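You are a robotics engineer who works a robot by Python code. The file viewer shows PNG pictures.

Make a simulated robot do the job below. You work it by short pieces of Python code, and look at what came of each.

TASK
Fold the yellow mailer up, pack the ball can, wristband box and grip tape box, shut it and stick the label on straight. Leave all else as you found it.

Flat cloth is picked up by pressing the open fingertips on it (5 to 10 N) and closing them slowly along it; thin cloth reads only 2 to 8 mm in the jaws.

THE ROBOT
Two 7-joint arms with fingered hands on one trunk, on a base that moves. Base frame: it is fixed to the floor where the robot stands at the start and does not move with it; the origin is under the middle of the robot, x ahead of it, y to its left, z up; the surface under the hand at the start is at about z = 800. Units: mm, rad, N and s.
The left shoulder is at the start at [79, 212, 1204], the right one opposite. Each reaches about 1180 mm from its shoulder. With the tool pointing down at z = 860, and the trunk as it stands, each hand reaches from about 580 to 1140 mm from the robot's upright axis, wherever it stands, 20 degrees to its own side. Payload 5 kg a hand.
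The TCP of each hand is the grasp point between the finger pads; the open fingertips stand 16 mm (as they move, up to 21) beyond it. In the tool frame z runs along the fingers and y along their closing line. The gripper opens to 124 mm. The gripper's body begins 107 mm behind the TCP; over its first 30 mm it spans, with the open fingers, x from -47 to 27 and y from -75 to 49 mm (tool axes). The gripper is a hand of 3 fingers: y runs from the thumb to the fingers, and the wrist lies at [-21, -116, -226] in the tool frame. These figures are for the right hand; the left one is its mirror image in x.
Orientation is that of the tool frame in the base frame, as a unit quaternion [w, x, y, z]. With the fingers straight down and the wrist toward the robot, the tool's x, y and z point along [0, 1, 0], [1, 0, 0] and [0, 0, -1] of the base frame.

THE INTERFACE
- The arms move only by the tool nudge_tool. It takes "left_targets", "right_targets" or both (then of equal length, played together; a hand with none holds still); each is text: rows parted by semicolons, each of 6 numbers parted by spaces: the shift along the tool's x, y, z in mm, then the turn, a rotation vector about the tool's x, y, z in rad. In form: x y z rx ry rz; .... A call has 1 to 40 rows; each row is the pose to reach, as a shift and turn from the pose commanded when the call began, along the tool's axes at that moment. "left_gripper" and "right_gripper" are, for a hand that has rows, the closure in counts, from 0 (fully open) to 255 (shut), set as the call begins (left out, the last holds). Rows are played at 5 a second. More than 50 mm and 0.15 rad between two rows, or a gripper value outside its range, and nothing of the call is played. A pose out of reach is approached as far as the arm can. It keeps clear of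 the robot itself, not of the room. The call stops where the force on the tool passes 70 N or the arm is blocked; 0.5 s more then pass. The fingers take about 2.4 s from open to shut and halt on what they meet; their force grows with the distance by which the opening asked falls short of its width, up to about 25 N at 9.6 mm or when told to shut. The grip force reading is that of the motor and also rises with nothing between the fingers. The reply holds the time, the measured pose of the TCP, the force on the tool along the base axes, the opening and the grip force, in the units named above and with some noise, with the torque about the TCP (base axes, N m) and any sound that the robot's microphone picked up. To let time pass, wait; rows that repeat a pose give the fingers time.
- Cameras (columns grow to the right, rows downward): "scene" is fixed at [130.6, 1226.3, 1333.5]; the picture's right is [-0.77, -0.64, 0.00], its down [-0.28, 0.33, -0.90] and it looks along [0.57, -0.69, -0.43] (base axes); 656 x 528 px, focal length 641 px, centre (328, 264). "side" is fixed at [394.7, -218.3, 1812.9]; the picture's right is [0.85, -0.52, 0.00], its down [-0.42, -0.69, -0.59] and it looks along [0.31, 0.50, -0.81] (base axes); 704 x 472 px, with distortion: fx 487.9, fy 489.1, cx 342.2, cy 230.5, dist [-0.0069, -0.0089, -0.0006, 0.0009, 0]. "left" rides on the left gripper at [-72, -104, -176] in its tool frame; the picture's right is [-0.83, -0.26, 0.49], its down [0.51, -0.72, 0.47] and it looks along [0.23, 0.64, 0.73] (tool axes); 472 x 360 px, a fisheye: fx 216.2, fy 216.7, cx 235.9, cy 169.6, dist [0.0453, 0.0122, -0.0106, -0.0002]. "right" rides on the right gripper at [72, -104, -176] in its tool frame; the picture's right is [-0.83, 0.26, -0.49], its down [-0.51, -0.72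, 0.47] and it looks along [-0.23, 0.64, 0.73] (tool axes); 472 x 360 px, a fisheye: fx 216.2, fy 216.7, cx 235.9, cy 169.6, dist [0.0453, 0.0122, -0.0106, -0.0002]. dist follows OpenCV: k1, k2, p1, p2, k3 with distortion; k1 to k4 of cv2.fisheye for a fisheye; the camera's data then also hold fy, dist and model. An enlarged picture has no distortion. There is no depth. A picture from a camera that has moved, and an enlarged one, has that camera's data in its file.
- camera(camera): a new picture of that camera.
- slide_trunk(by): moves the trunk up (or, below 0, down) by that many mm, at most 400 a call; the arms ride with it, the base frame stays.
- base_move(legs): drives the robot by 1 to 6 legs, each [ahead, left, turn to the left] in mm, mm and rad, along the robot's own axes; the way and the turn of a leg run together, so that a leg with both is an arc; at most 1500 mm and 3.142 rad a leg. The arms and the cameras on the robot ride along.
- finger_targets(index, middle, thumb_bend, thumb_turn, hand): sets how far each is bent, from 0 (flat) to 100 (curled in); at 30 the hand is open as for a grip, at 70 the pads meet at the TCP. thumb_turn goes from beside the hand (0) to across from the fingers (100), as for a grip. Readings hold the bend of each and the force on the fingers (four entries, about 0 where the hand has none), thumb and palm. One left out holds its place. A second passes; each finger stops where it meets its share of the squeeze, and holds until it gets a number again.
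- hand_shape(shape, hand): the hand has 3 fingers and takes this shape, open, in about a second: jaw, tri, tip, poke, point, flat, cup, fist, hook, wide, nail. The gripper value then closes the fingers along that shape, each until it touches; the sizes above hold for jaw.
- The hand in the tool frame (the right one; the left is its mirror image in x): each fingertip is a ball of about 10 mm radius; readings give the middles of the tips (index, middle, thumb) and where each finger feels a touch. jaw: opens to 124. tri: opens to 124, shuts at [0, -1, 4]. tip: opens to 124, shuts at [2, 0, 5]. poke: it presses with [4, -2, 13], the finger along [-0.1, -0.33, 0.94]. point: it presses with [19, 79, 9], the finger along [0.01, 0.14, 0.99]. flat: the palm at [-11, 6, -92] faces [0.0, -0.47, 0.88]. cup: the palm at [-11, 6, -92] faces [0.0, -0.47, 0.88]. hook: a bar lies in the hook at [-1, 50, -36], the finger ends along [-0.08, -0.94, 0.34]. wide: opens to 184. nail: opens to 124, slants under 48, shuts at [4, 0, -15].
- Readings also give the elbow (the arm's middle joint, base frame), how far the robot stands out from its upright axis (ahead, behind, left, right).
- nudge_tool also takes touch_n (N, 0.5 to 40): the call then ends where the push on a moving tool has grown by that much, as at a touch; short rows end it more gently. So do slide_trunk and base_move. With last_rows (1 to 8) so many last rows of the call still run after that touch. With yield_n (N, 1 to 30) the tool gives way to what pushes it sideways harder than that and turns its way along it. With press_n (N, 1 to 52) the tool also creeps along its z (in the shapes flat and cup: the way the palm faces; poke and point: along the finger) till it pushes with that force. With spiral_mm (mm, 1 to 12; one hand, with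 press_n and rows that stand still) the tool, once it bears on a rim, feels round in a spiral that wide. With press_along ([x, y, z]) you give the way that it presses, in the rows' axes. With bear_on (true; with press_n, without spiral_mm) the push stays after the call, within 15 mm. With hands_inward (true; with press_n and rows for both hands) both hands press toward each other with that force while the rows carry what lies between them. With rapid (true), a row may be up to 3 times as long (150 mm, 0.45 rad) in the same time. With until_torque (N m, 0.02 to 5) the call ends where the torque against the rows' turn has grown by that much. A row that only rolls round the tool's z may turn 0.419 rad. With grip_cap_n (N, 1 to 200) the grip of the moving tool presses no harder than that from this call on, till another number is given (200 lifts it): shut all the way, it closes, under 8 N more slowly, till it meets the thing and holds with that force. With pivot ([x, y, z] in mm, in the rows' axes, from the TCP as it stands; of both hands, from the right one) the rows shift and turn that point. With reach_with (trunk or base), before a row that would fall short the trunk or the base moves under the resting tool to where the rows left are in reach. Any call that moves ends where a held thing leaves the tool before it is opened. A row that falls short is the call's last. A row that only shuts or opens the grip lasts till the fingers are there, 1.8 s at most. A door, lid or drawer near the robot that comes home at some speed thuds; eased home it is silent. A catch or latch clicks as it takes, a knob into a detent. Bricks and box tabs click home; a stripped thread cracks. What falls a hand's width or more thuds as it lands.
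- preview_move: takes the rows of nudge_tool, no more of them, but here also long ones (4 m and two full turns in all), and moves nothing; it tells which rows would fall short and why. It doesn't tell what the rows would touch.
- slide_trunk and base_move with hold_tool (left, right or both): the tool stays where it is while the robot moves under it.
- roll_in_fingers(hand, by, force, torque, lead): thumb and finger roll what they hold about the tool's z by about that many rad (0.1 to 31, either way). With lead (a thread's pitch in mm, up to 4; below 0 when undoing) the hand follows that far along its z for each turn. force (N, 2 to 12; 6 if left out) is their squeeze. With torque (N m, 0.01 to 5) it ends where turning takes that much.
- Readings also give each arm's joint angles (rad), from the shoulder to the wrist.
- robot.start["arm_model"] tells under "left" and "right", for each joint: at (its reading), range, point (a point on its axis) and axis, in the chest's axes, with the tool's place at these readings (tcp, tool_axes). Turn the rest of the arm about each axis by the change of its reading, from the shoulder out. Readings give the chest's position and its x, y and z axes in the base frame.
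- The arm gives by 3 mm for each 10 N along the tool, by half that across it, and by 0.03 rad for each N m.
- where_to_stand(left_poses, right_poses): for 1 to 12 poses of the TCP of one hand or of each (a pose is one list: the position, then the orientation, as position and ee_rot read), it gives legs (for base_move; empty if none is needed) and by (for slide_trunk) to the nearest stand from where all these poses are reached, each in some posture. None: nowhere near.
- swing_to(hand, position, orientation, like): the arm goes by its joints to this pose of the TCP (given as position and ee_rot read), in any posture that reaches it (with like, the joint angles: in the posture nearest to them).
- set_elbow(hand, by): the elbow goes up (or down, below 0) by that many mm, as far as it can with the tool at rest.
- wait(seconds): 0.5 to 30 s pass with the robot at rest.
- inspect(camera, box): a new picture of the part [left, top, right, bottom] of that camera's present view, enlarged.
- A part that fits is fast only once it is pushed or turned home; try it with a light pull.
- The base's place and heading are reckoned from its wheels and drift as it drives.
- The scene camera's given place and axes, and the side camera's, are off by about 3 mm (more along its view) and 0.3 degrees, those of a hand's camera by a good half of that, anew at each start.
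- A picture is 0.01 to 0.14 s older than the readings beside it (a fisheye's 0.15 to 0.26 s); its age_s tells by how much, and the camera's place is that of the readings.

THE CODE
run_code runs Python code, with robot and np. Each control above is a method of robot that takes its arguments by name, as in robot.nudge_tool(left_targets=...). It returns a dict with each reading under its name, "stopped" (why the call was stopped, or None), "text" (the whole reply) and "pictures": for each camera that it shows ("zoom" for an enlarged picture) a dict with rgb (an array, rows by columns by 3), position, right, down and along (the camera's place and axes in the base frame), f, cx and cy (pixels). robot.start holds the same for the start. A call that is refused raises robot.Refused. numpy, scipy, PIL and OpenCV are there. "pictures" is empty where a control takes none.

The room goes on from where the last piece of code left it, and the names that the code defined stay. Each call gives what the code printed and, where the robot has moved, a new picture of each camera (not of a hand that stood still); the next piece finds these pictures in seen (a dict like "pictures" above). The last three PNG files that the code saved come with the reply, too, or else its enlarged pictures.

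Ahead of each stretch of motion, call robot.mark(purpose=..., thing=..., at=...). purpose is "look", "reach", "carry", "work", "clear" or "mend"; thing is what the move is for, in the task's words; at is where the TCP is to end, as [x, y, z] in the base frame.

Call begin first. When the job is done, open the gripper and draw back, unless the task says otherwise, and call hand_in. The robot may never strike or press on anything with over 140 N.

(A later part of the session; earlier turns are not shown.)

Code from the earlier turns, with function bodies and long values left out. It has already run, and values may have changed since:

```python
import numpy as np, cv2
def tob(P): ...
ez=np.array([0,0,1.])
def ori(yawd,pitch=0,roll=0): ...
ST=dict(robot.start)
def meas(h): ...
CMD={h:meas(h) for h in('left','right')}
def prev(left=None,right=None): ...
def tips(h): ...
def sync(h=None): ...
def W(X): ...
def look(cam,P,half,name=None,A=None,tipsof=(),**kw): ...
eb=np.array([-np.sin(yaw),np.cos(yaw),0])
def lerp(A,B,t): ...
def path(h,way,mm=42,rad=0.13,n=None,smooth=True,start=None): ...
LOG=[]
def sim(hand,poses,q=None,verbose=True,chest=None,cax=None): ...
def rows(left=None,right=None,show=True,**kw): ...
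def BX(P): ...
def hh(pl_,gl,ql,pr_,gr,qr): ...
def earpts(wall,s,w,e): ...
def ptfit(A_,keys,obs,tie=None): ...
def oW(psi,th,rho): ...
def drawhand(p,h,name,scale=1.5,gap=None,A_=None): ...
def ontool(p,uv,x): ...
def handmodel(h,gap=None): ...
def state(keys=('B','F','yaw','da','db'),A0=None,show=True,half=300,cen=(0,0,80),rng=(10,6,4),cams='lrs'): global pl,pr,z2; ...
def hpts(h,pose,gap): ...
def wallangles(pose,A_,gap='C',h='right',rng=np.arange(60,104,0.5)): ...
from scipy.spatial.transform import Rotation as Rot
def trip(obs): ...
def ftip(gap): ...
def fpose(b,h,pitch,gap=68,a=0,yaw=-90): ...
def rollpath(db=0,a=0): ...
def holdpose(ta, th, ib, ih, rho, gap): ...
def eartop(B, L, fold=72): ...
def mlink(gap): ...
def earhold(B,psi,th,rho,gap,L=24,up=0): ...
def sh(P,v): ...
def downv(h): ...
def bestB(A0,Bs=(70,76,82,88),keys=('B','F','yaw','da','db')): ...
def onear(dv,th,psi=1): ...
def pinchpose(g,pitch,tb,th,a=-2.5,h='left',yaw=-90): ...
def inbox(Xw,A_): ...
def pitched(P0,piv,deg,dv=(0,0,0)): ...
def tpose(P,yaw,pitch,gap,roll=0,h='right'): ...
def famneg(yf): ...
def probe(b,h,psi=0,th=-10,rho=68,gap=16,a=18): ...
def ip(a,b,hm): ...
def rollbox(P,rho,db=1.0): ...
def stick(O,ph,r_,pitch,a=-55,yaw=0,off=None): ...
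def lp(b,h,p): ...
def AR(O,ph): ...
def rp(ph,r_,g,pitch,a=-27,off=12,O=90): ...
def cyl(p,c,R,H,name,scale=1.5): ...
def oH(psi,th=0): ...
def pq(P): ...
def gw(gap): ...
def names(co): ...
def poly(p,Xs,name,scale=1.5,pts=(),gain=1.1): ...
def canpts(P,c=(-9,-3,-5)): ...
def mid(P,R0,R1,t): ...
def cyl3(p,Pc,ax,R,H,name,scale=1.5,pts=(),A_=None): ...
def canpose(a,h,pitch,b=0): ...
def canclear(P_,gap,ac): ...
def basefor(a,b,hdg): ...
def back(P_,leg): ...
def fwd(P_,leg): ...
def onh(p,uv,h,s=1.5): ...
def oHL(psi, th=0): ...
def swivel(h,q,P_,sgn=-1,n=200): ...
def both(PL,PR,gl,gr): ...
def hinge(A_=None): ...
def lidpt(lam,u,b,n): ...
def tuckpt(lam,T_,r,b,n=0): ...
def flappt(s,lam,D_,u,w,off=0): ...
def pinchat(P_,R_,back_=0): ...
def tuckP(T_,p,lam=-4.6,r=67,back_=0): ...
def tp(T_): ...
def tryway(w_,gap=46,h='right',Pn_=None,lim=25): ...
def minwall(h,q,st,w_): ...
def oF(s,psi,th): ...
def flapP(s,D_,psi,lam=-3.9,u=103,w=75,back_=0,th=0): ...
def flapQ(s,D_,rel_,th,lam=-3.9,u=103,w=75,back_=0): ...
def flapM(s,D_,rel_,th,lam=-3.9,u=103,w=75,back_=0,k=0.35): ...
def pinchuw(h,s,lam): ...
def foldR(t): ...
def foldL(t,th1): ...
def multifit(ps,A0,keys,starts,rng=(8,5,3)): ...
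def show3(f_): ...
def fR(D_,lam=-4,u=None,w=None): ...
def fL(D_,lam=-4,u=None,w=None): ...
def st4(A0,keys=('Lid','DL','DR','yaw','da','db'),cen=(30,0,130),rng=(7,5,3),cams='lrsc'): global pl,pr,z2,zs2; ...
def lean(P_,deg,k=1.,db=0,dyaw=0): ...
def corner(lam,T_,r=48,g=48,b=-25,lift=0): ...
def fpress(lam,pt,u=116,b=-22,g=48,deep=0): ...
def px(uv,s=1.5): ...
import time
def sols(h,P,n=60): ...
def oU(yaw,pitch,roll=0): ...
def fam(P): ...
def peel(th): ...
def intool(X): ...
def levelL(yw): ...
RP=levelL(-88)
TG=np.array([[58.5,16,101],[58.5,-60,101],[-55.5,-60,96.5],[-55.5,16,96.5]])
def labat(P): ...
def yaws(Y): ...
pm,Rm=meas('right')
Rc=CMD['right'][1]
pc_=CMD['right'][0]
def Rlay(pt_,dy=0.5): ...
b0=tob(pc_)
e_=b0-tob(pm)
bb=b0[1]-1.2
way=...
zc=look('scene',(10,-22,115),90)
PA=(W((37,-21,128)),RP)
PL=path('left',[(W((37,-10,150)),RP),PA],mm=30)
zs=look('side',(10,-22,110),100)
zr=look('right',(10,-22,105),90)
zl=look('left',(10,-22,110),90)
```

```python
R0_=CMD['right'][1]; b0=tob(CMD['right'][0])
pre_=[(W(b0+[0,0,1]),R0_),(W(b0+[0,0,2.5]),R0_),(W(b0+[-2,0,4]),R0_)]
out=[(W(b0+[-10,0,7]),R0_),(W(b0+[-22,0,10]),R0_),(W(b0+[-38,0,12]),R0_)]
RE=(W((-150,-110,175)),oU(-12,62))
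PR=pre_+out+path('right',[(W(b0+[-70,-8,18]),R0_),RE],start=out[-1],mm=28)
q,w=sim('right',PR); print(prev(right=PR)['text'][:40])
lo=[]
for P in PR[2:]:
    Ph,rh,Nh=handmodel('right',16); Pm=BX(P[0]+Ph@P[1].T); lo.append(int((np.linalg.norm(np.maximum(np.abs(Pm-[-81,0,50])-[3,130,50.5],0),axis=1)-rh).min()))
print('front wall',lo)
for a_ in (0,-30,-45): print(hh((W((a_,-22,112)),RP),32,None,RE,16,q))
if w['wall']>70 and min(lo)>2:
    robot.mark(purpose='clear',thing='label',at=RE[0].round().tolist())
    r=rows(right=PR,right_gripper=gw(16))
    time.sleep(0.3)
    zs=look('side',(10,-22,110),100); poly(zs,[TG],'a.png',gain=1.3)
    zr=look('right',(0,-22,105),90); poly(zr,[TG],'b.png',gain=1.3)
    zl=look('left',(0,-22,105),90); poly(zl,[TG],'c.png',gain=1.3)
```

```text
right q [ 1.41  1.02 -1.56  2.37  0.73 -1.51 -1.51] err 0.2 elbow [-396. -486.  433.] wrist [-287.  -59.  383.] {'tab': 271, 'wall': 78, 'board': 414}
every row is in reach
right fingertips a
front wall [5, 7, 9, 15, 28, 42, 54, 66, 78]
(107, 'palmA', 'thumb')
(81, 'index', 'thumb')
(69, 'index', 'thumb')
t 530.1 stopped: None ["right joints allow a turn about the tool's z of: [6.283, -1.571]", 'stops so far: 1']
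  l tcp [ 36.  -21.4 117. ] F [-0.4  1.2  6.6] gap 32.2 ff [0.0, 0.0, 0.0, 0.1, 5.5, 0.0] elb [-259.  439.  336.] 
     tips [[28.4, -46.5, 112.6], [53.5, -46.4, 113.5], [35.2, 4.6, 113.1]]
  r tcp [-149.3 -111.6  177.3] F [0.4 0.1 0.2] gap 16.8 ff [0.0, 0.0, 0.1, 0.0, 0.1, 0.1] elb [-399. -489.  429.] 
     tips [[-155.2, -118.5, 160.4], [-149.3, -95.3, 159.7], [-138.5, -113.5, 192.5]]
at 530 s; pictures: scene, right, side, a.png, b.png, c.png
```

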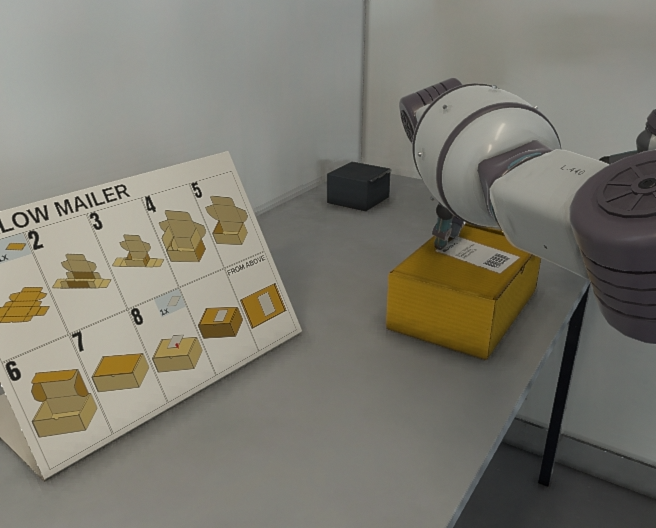

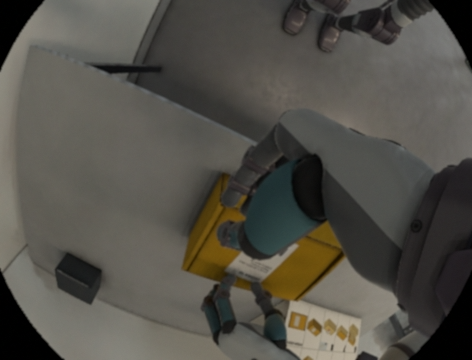

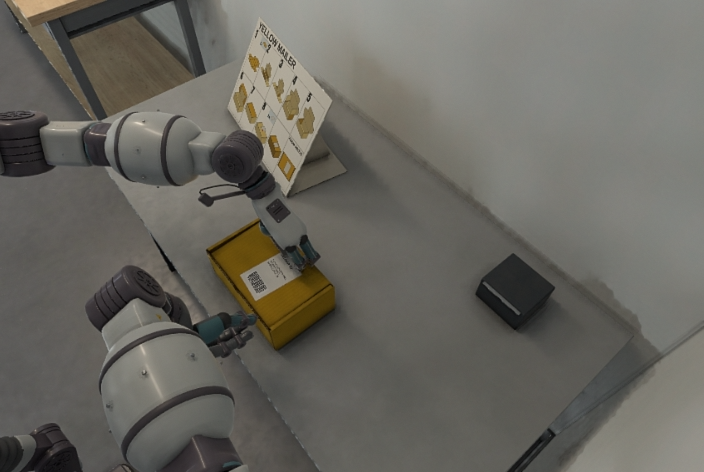

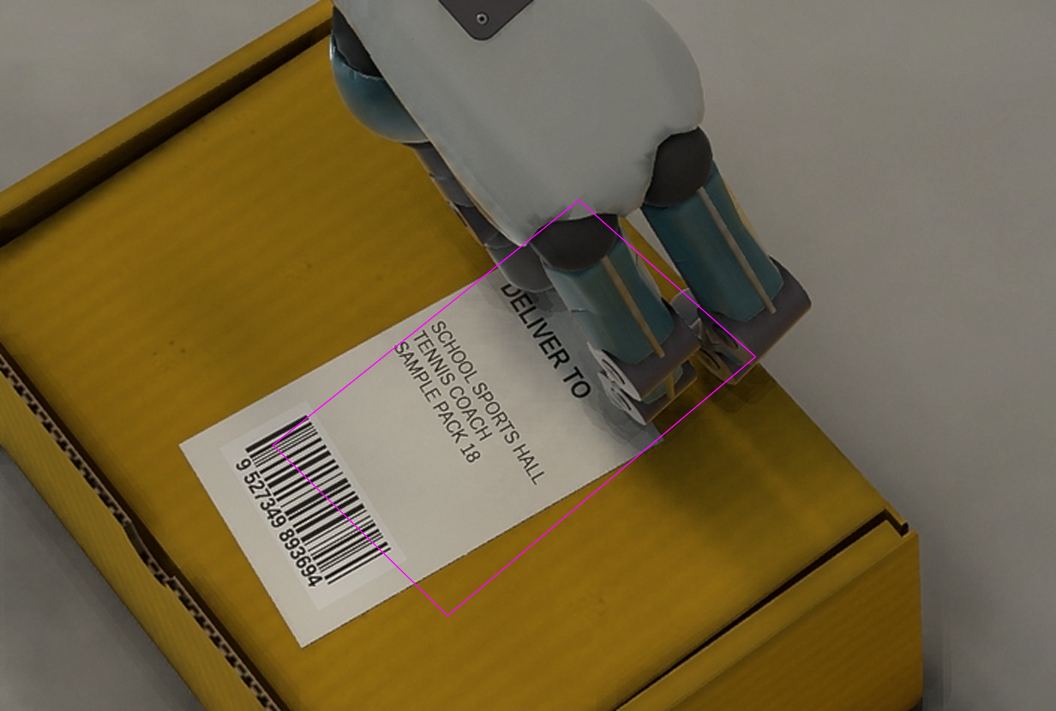

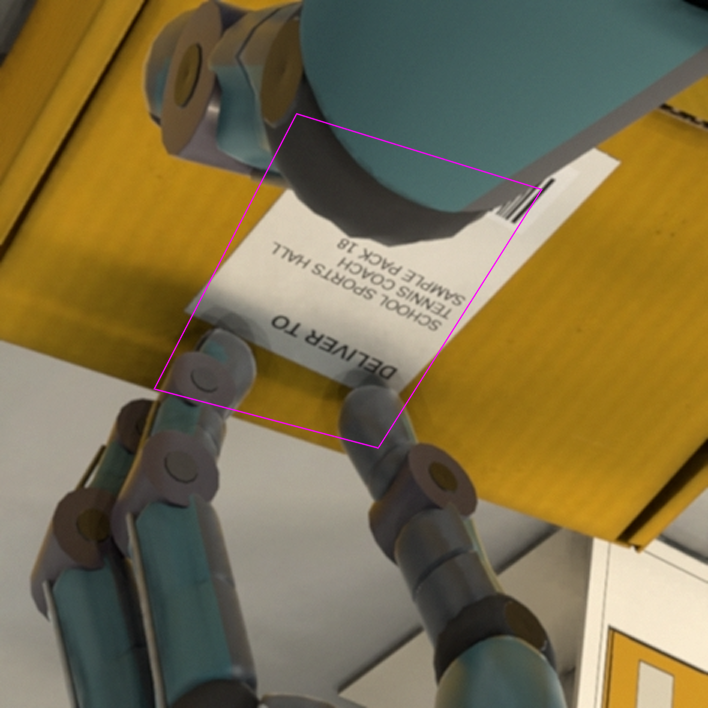

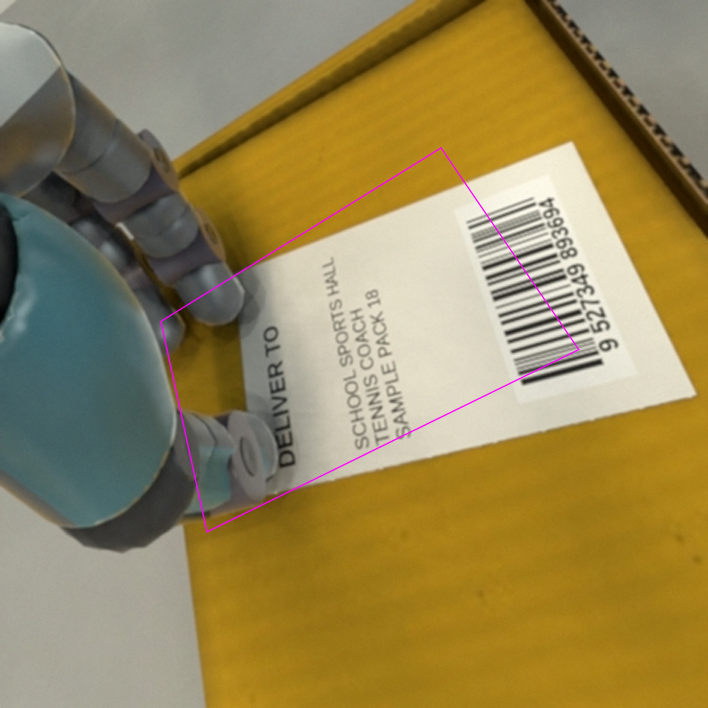

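```python
print(LOG[-1])
zs1=look('side',(-20,0,95),150); poly(zs1,[],'a.png',gain=1.4,scale=2)
zc1=look('scene',(-20,0,90),140); poly(zc1,[],'b.png',gain=1.4,scale=1.5)
```

```text
clock: 530.1
left_position: [606.8, 353.5, 917.0]
left_ee_rot: [0.011, 0.99, 0.127, 0.059]
left_force: [-0.7, 1.1, 6.6]
left_still pressing with: 5
left_ft_torque: [0.16, 0.08, 0.02]
left_finger_gap: 32.2
left_gripper_force: 0.1
left_shape: wide
left_bend: [60.0, 60.0, 60.0, 100.0]
left_finger forces: [0.0, 0.0, 0.0, 0.1, 5.5, 0.0]
left_fingertips: [[-8.7, 24.8, 4.4], [16.4, 25.2, 6.3], [-0.6, -26.1, 2.9]]
left_touch: [-, -, [-5.6, -30.5, 16.3]]
left_joint angles: [1.34, 0.302, -1.257, 1.346, 1.438, -1.005, -0.749]
left_elbow: [213.6, 733.7, 1135.9]
right_position: [447.3, 223.0, 977.3]
right_ee_rot: [-0.368, 0.613, -0.599, 0.36]
right_force: [0.4, 0.2, 0.2]
right_ft_torque: [0.0, -0.02, 0.02]
right_finger_gap: 16.8
right_gripper_force: 0.1
right_shape: wide
right_bend: [65.0, 65.0, 64.0, 100.0]
right_finger forces: [0.0, 0.0, 0.1, 0.0, 0.1, 0.1]
right_fingertips: [[7.9, 17.0, 4.1], [-16.0, 17.2, 5.2], [-0.4, -18.5, 2.5]]
right_joint angles: [1.393, 1.025, -1.539, 2.377, 0.737, -1.517, -1.518]
right_elbow: [291.4, -201.8, 1229.0]
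right joints allow a turn about the tool's z of: [6.283, -1.571]
trunk travel left (down, up): [-529.0, 34.0]
robot x, y, heading: [-140.7, 307.8, 0.261]
stands out: [793.0, 260.0, 413.0, 678.0]
chest position: [-128.0, 312.7, 1350.6]
chest axes: [[0.9362, 0.2464, -0.2504], [-0.2546, 0.967, -0.0002], [0.2421, 0.064, 0.9681]]
stops so far: 1
at 530 s; pictures: a.png, b.png
```

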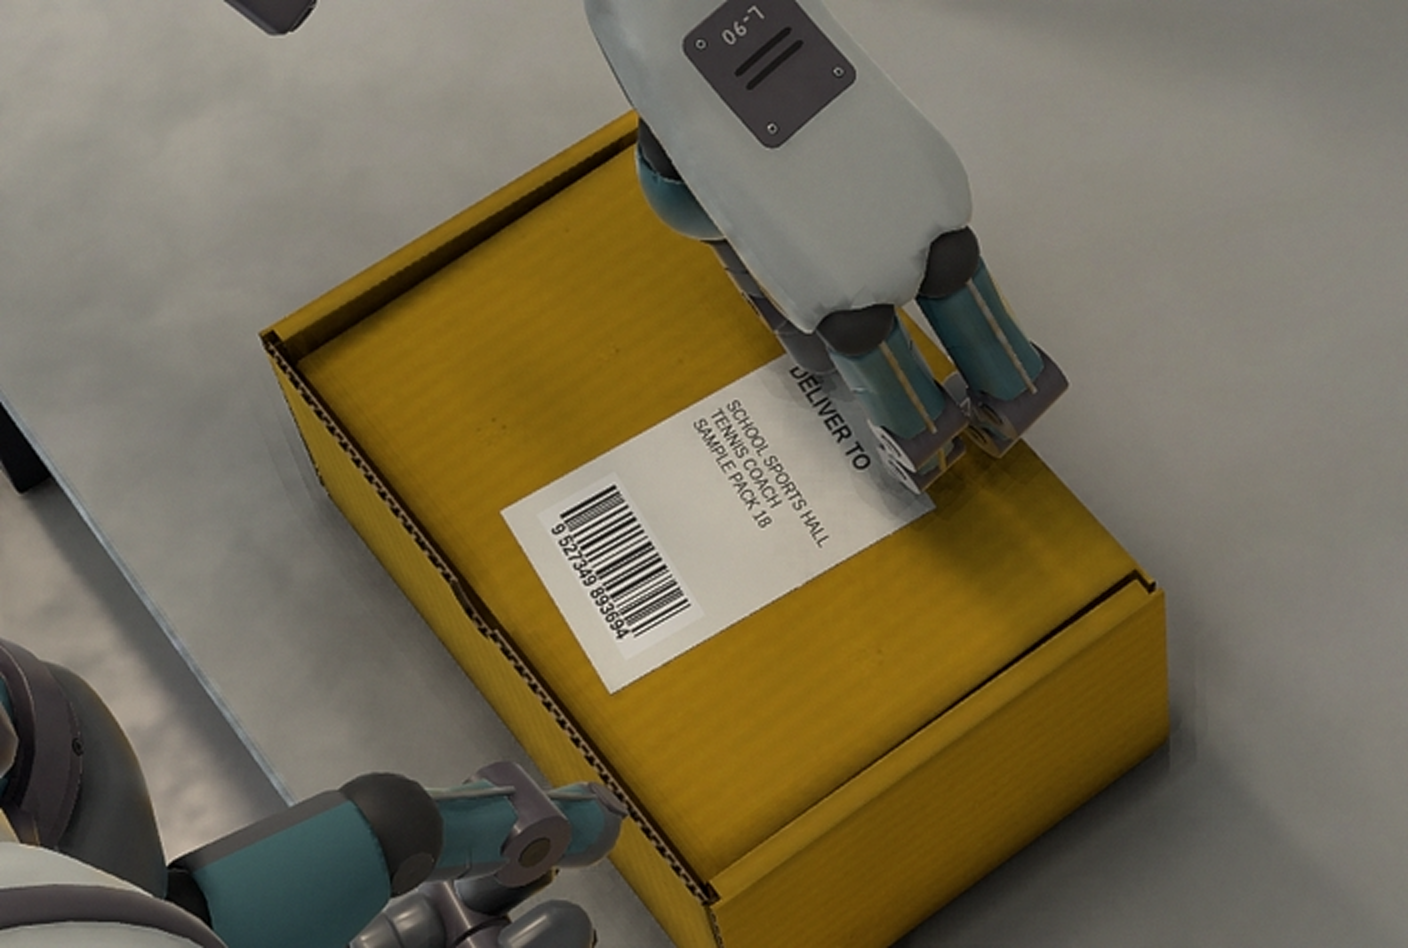

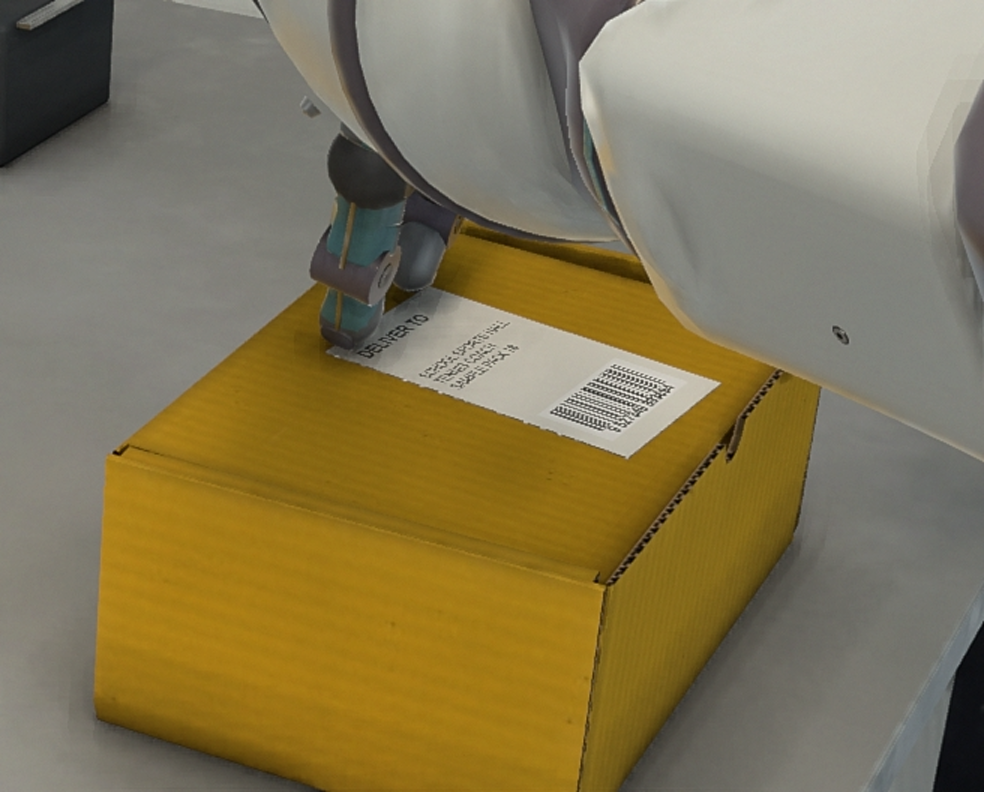

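```python
FLc=onh(zs1,(259,333),100,2); FRc=onh(zs1,(712,905),100,2); BRc=onh(zs1,(1164,592),100,2)
BLc=onh(zc1,(106,457),100)
print(FLc.round(1),FRc.round(1),BRc.round(1),BLc.round(1))
ang=lambda d: np.degrees(np.arctan2(d[1],d[0]))
print('box yaw',ang(BRc-FRc).round(2),(ang(FLc-FRc)-90).round(2))
NLt=tob(trip([(zs1,px((500,512),2)),(zc1,px((627,458)))])); NRt=tob(trip([(zs1,px((610,694),2)),(zc1,px((720,383)))])); FRt=tob(trip([(zs1,px((935,507),2)),(zc1,px((432,287)))]))
print(NLt.round(1),NRt.round(1),FRt.round(1))
print('label yaw',ang(FRt-NRt).round(2),(ang(NLt-NRt)-90).round(2), np.linalg.norm(FRt-NRt).round(1),np.linalg.norm(NLt-NRt).round(1))
cb=(FLc+BRc)/2; yb=np.radians((ang(BRc-FRc)+ang(FLc-FRc)-90)/2); Mb=np.array([[np.cos(yb),np.sin(yb),0],[-np.sin(yb),np.cos(yb),0],[0,0,1]])
for n_,Xx in (('NL',NLt),('NR',NRt),('FR',FRt),('centre',(NLt+FRt)/2)): print(n_,(Mb@(Xx-[cb[0],cb[1],0])).round(1))
print(cb.round(1),np.degrees(yb))
```

```text
[-89.  140.7 100. ] [-112.6 -115.8  100. ] [  51.3 -133.3  100. ] [ 76.1 121.9 100. ]
box yaw -6.11 -5.25
[-73.6  35.6  94.6] [-89.  -38.4  94.1] [ 21.2 -61.8 100.3]
label yaw -11.97 -11.76 112.9 75.6
NL [-57.6  26.3  94.6]
NR [-65.6 -48.9  94.1]
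FR [ 46.4 -61.2 100.3]
centre [ -5.6 -17.4  97.5]
[-18.9   3.7 100. ] -5.681413655524061
at 530 s; pictures: none, as the robot has not moved
```

```python
print('left cam: NL',onh(zl,(696,395),94.6).round(1),'NR',onh(zl,(572,142),94.2).round(1))
def unit(v): v=np.array(v,float); return v/np.linalg.norm(v)
def dirw(v): return W(np.array(v,float))-W(np.zeros(3))
ybd=np.degrees(yb); sl=np.radians(3.05)
nl=dirw([-np.sin(sl)*np.cos(yb),-np.sin(sl)*np.sin(yb),np.cos(sl)])
cT=np.array([-5.6,-30.5,16.3]); cI=np.array([-8.7,24.8,14.8]); cM=np.array([16.4,25.2,16.3+2.5])
nt=unit(np.cross(cI-cT,cM-cT)); nt*=np.sign(nt[2])
RT=levelL(-101.9)
u=np.array([np.cos(np.radians(-11.9)),np.sin(np.radians(-11.9)),np.tan(sl)])
farc=(FRt+FRt+(NLt-NRt))/2; print('far centre',farc.round(1))
pc0=farc-10*u+[1,0,0]
def Lpose(pt_,R_,up=0): return (W(pt_)+nl*up-R_@((cT+cI)/2),R_)
pm,Rm=meas('left'); print('thumb contact now',tob(pm+Rm@cT).round(1),'index',tob(pm+Rm@cI).round(1))
print(np.degrees(Rot.from_matrix(Rm.T@RT).as_rotvec()).round(1), tob(Lpose(pc0,RT,3)[0]).round(1))
sync('left')
PL=[sh(CMD['left'],ez*5),lerp(sh(CMD['left'],ez*7),Lpose(pc0,RT,7),.45),lerp(sh(CMD['left'],ez*7),Lpose(pc0,RT,6),.9),Lpose(pc0,RT,3)]
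print(prev(left=PL)['text'][:30])
robot.mark(purpose='mend',thing='label',at=Lpose(pc0,RT,0)[0].round().tolist())
r=rows(left=PL)
pm,Rm=meas('left'); print('thumb contact now',tob(pm+Rm@cT).round(1),'index',tob(pm+Rm@cI).round(1),ST['left_fingertips'])
zs=look('side',(-20,-22,100),95); LBn=np.array([NLt,NRt,FRt,FRt+NLt-NRt]); poly(zs,[LBn],'a.png',gain=1.3)
zc=look('scene',(0,-22,105),70); poly(zc,[LBn],'b.png',gain=1.3)
zl=look('left',(-10,-22,100),80); poly(zl,[LBn],'c.png',gain=1.3,pts=tips('left'))
```

```text
left cam: NL [-70.4  35.9  94.6] NR [-85.5 -37.6  94.2]
far centre [ 29.  -24.8 100.6]
thumb contact now [31.7  8.4 99.1] index [ 29.6 -46.9 102.2]
[ 1.3  5.4 13.3] [ 23.  -26.7 119.7]
every row is in reach
left fin
t 531.3 stopped: None ["left joints allow a turn about the tool's z of: [2.269, -2.618]", 'stops so far: 1']
  l tcp [ 23.8 -25.6 117. ] F [-0.2  0.3  0.1] gap 31.8 ff [0.0, 0.1, 0.1, 0.0, 0.0, 0.1] elb [-253.  437.  340.] 
     tips [[11.3, -48.2, 110.5], [35.6, -53.8, 113.8], [29.9, 0.1, 114.1]]
  r tcp [-148.5 -112.5  175.9] F [ 0.  -0.7 -0.4] gap 16.8 ff [0.0, 0.1, 0.0, 0.1, 0.0, 0.1] elb [-399. -489.  429.] 
     tips [[-154.5, -119.3, 159.0], [-148.7, -96.1, 158.3], [-137.8, -114.4, 191.1]]
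thumb contact now [ 28.    5.  100.4] index [ 13.4 -48.5 100.3] [[-8.7, 24.8, 4.4], [16.4, 25.2, 6.3], [0.0, -26.3, 3.4]]
at 531 s; pictures: scene, left, side, a.png, b.png, c.png
```

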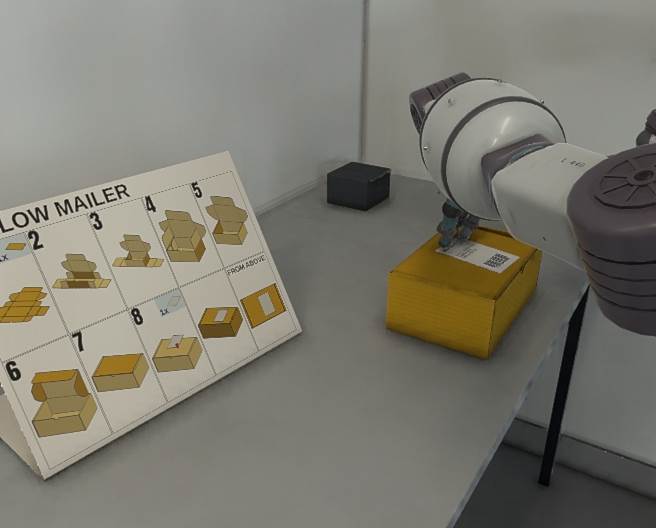

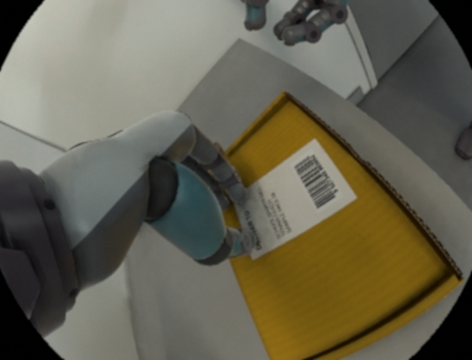

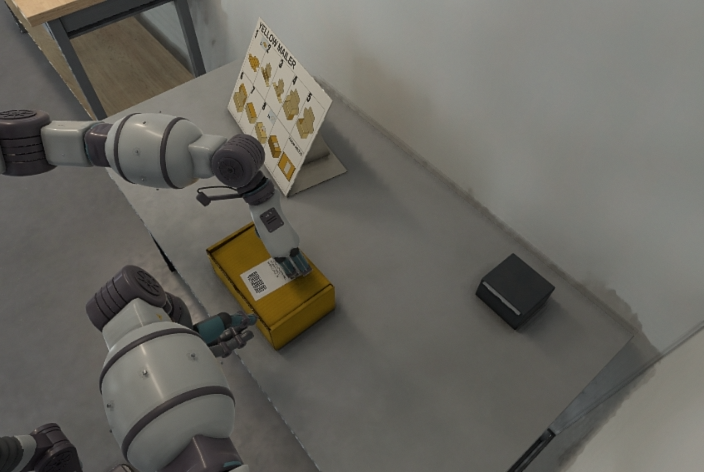

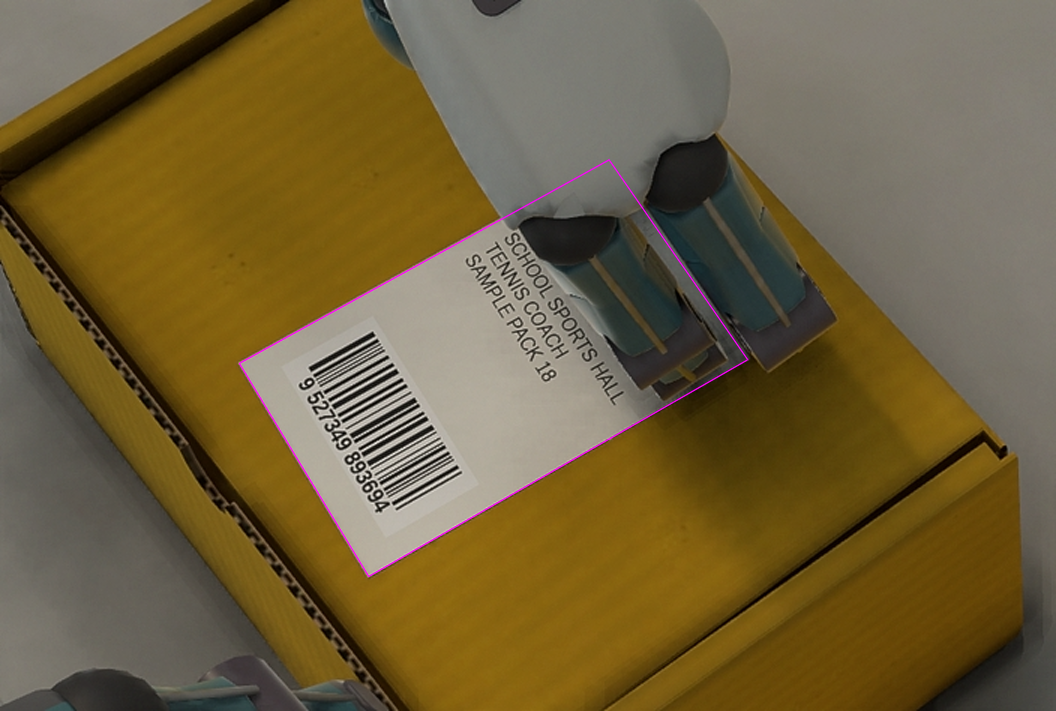

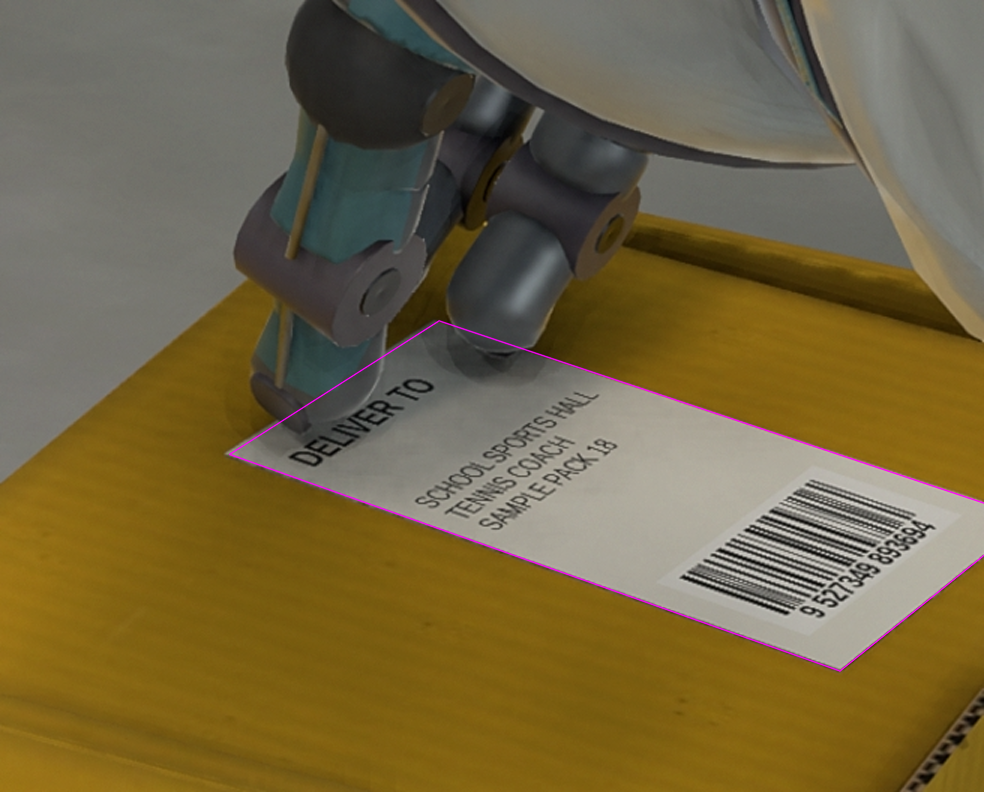

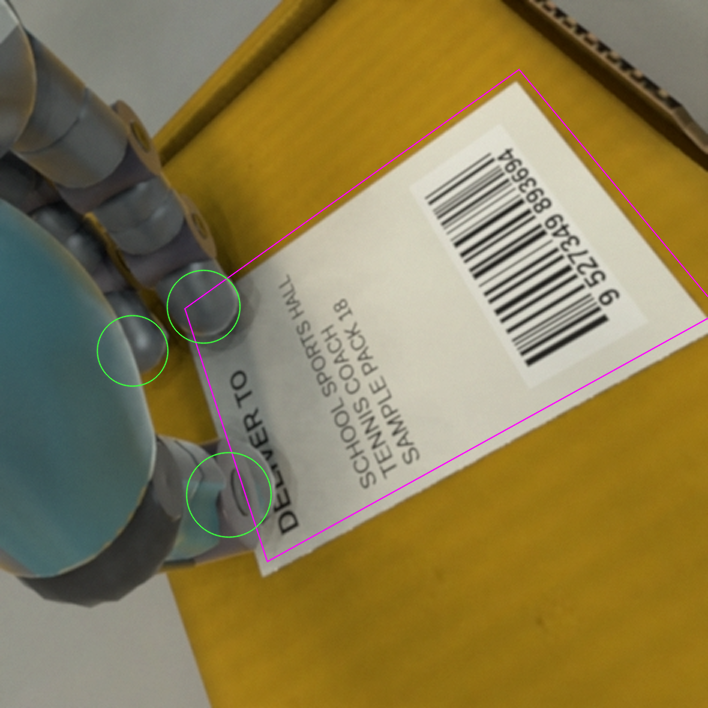

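```python
sync('left'); P0=CMD['left']
r=rows(left=[sh(P0,-nl*1.0),sh(P0,-nl*1.8),sh(P0,-nl*1.8)])
print(ST['left_finger forces'],ST.get('left_touch'),ST.get('left_mean force'))
```

```text
t 532.1 stopped: None ["left joints allow a turn about the tool's z of: [2.269, -2.618]", 'stops so far: 1']
  l tcp [ 22.6 -27.1 116. ] F [-1.3  0.1  3.7] gap 30.3 ff [3.9, 0.0, 0.0, 0.0, 0.0, 0.0] elb [-256.  431.  340.] 
     tips [[11.6, -49.5, 110.2], [34.4, -55.2, 112.8], [28.7, -1.4, 113.1]]
  r tcp [-149.2 -112.1  176. ] F [-0.6  0.5  0. ] gap 16.8 ff [0.0, 0.0, 0.0, 0.1, 0.0, 0.0] elb [-400. -488.  431.] 
     tips [[-155.1, -118.9, 159.1], [-149.3, -95.7, 158.4], [-138.4, -113.9, 191.2]]
[3.9, 0.0, 0.0, 0.0, 0.0, 0.0] [[-14.0, 25.4, 16.0], None, None] [-0.07, 0.25, 3.6]
at 532 s; pictures: scene, side
```

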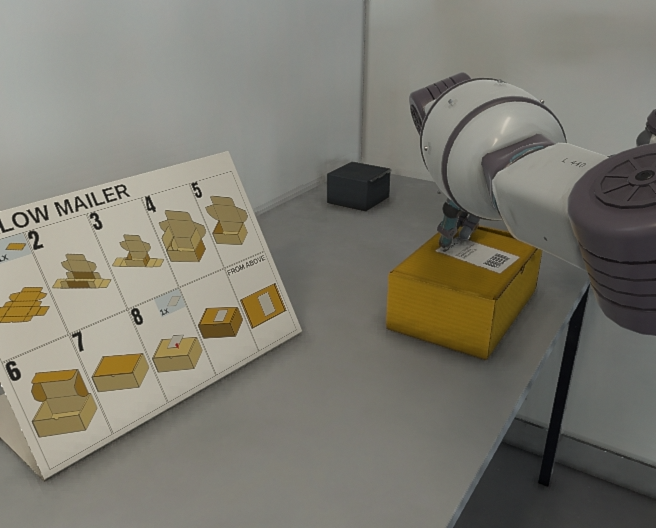

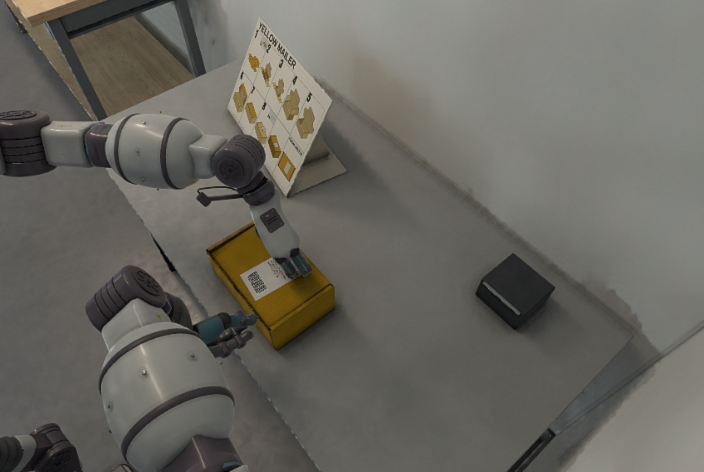

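```python
cI=np.array([-14,25.4,16.]); P1=CMD['left']
def rotabout(P,pt_,axis,deg):
    Q=Rot.from_rotvec(unit(axis)*np.radians(deg)).as_matrix(); return (pt_+Q@(P[0]-pt_),Q@P[1])
wi=P1[0]+P1[1]@cI; wt=P1[0]+P1[1]@cT
ax=np.cross(wt-wi,-nl); P2=sh(rotabout(P1,wi,ax,1.6),nl*0.2)
print(tob(P2[0]+P2[1]@cT).round(1),tob(wt).round(1),tob(wi).round(1))
wt=P2[0]+P2[1]@cT
PL=[P2,P2]+[rotabout(P2,wt,nl,d) for d in (1.25,2.5,3.75,5,5,5)]
r=rows(left=PL)
print(ST['left_finger forces'],ST.get('left_touch'),ST.get('left_mean force'),ST['left_ft_torque'],ST['left_fingertips'])
zs=look('side',(-20,-22,100),95); poly(zs,[LBn],'a.png',gain=1.3)
zc=look('scene',(0,-22,105),70); poly(zc,[LBn],'b.png',gain=1.3)
```

```text
[28.2  5.  97.3] [28.1  5.  98.6] [  8.6 -48.   96.2]
t 533.7 stopped: None ["left joints allow a turn about the tool's z of: [2.443, -2.618]", 'stops so far: 1']
  l tcp [ 26.4 -27.6 116.9] F [-1.6  1.1  3.2] gap 31.5 ff [3.6, 0.0, 0.0, 0.1, 0.0, 0.0] elb [-260.  445.  335.] 
     tips [[15.7, -52.3, 111.2], [40.6, -54.8, 114.4], [30.2, -1.7, 113.2]]
  r tcp [-149. -112.  176.] F [ 0.5 -0.4  0.5] gap 16.8 ff [0.1, 0.0, 0.1, 0.0, 0.0, 0.0] elb [-400. -488.  431.] 
     tips [[-154.9, -118.8, 159.1], [-149.2, -95.6, 158.4], [-138.3, -113.9, 191.2]]
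[3.6, 0.0, 0.0, 0.1, 0.0, 0.0] [[-13.6, 27.1, 15.4], None, None] [-1.63, -0.62, 3.77] [-0.13, 0.02, -0.07] [[-8.8, 25.7, 4.3], [16.4, 25.2, 6.3], [0.0, -26.3, 3.4]]
at 534 s; pictures: scene, left, side, a.png, b.png
```

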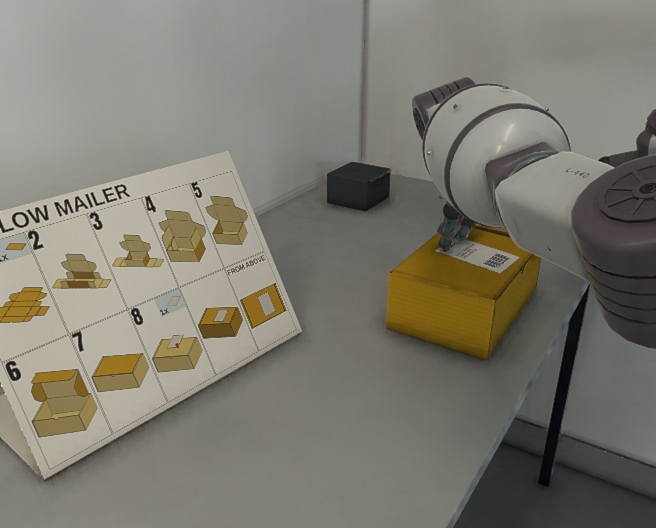

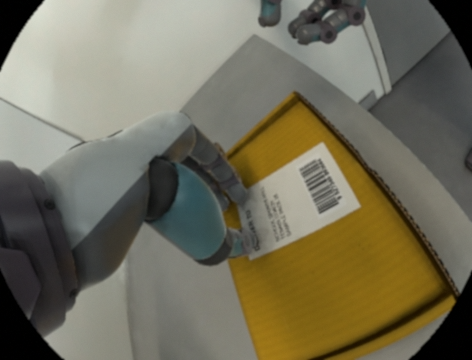

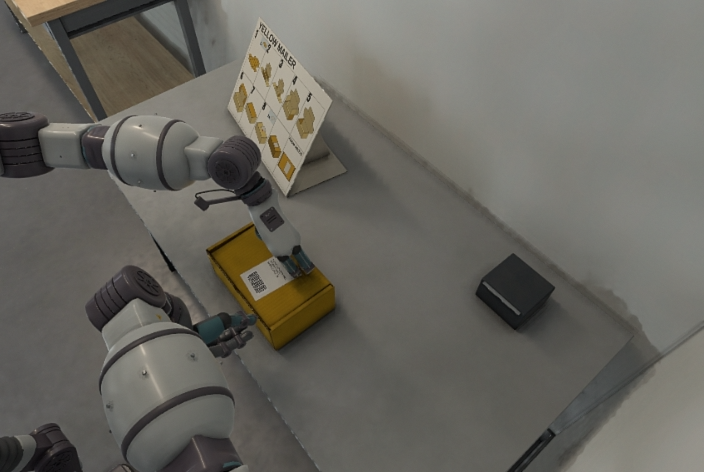

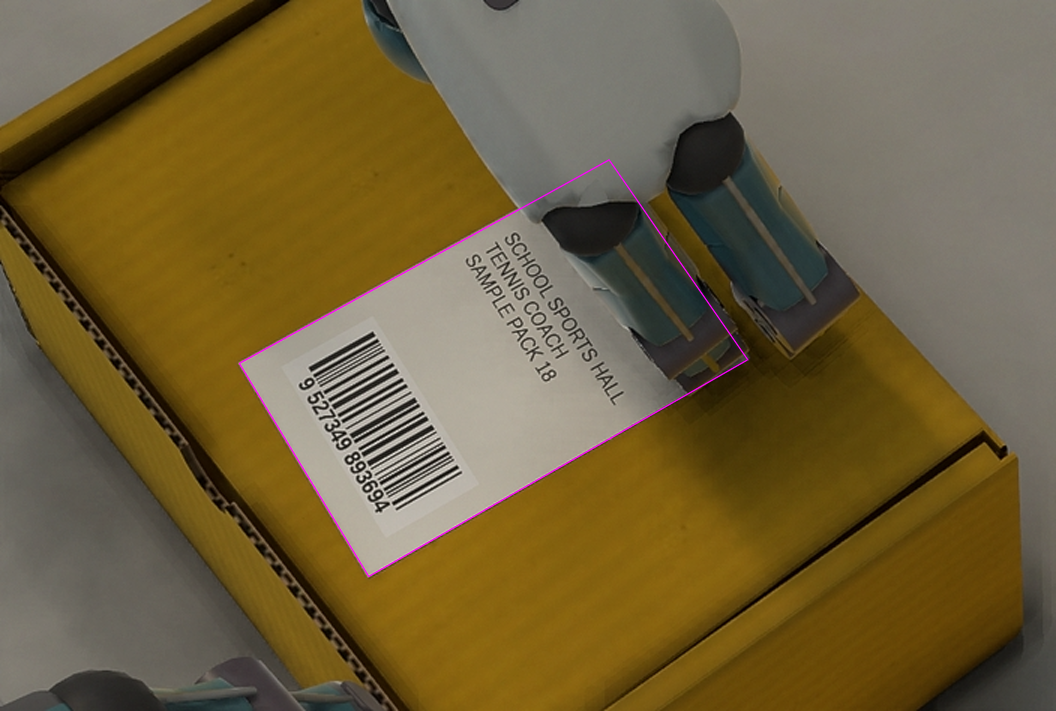

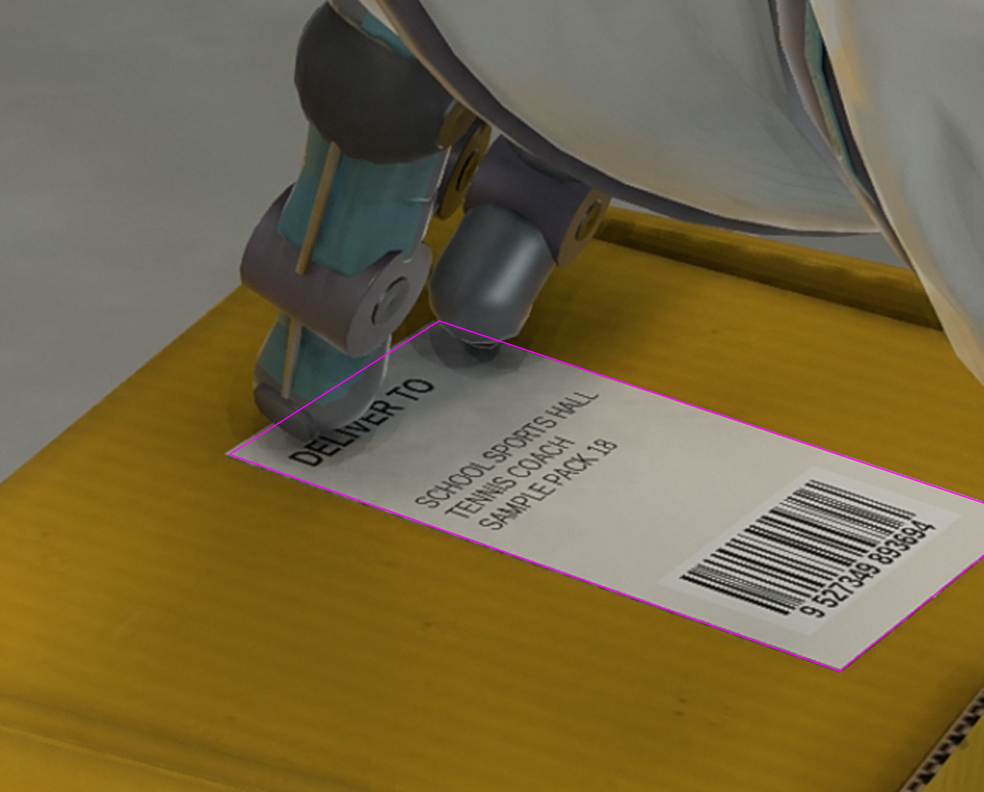

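```python
Qs=Rot.from_rotvec(np.cross(ez,nl)).as_matrix()
RN=Qs@ori(-101.9,8,0); cT=np.array([0,-30.5,16.3])
vv=np.array([np.sin(np.radians(11.9)),np.cos(np.radians(11.9)),0])
S0=NLt+14*u+9*vv+[2,0,0]; print(S0.round(1))
def Tn(pt_,up=0,R_=None): R_=RN if R_ is None else R_; return (W(pt_)+nl*up-R_@cT,R_)
P1=CMD['left']; pm,Rm=meas('left'); print('cmd-meas',(P1[0]-pm).round(1))
PL=[sh(P1,ez*5)]+path('left',[sh(P1,ez*13),Tn(S0,14),Tn(S0,5)],start=sh(P1,ez*5),mm=25)
print(len(PL),prev(left=PL)['text'][:30],both(PL,[CMD['right']]*len(PL),32,16))
robot.mark(purpose='mend',thing='label',at=Tn(S0)[0].round().tolist())
r=rows(left=PL)
pm,Rm=meas('left'); print('nail',tob(pm+Rm@cT).round(1))
zc=look('scene',(-55,20,100),55); poly(zc,[LBn],'b.png',gain=1.3)
zl=look('left',(-55,15,100),55); poly(zl,[LBn],'c.png',gain=1.3,pts=tips('left'))
zs=look('side',(-40,0,100),80); poly(zs,[LBn],'a.png',gain=1.3)
```

```text
[-56.   41.5  95.4]
cmd-meas [-0.2  2.4 -2.1]
6 every row is in reach
left fin [119, 112, 102, 93, 83, 78]
t 535.4 stopped: None ["left joints allow a turn about the tool's z of: [2.443, -2.443]", 'stops so far: 1']
  l tcp [-63.3  11.3 120.5] F [ 0.7 -0.3  0.6] gap 30.9 ff [0.0, 0.1, 0.1, 0.1, 0.1, 0.1] elb [-291.  505.  314.] 
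     tips [[-77.5, -11.3, 117.6], [-52.4, -17.4, 118.6], [-57.7, 35.7, 113.7]]
  r tcp [-149.1 -112.7  176.1] F [0.  0.2 0. ] gap 16.8 ff [0.1, 0.0, 0.0, 0.0, 0.0, 0.0] elb [-400. -490.  431.] 
     tips [[-155.0, -119.5, 159.2], [-149.2, -96.3, 158.5], [-138.4, -114.6, 191.3]]
nail [-56.5  38.5 100.3]
at 535 s; pictures: scene, left, side, b.png, c.png, a.png
```

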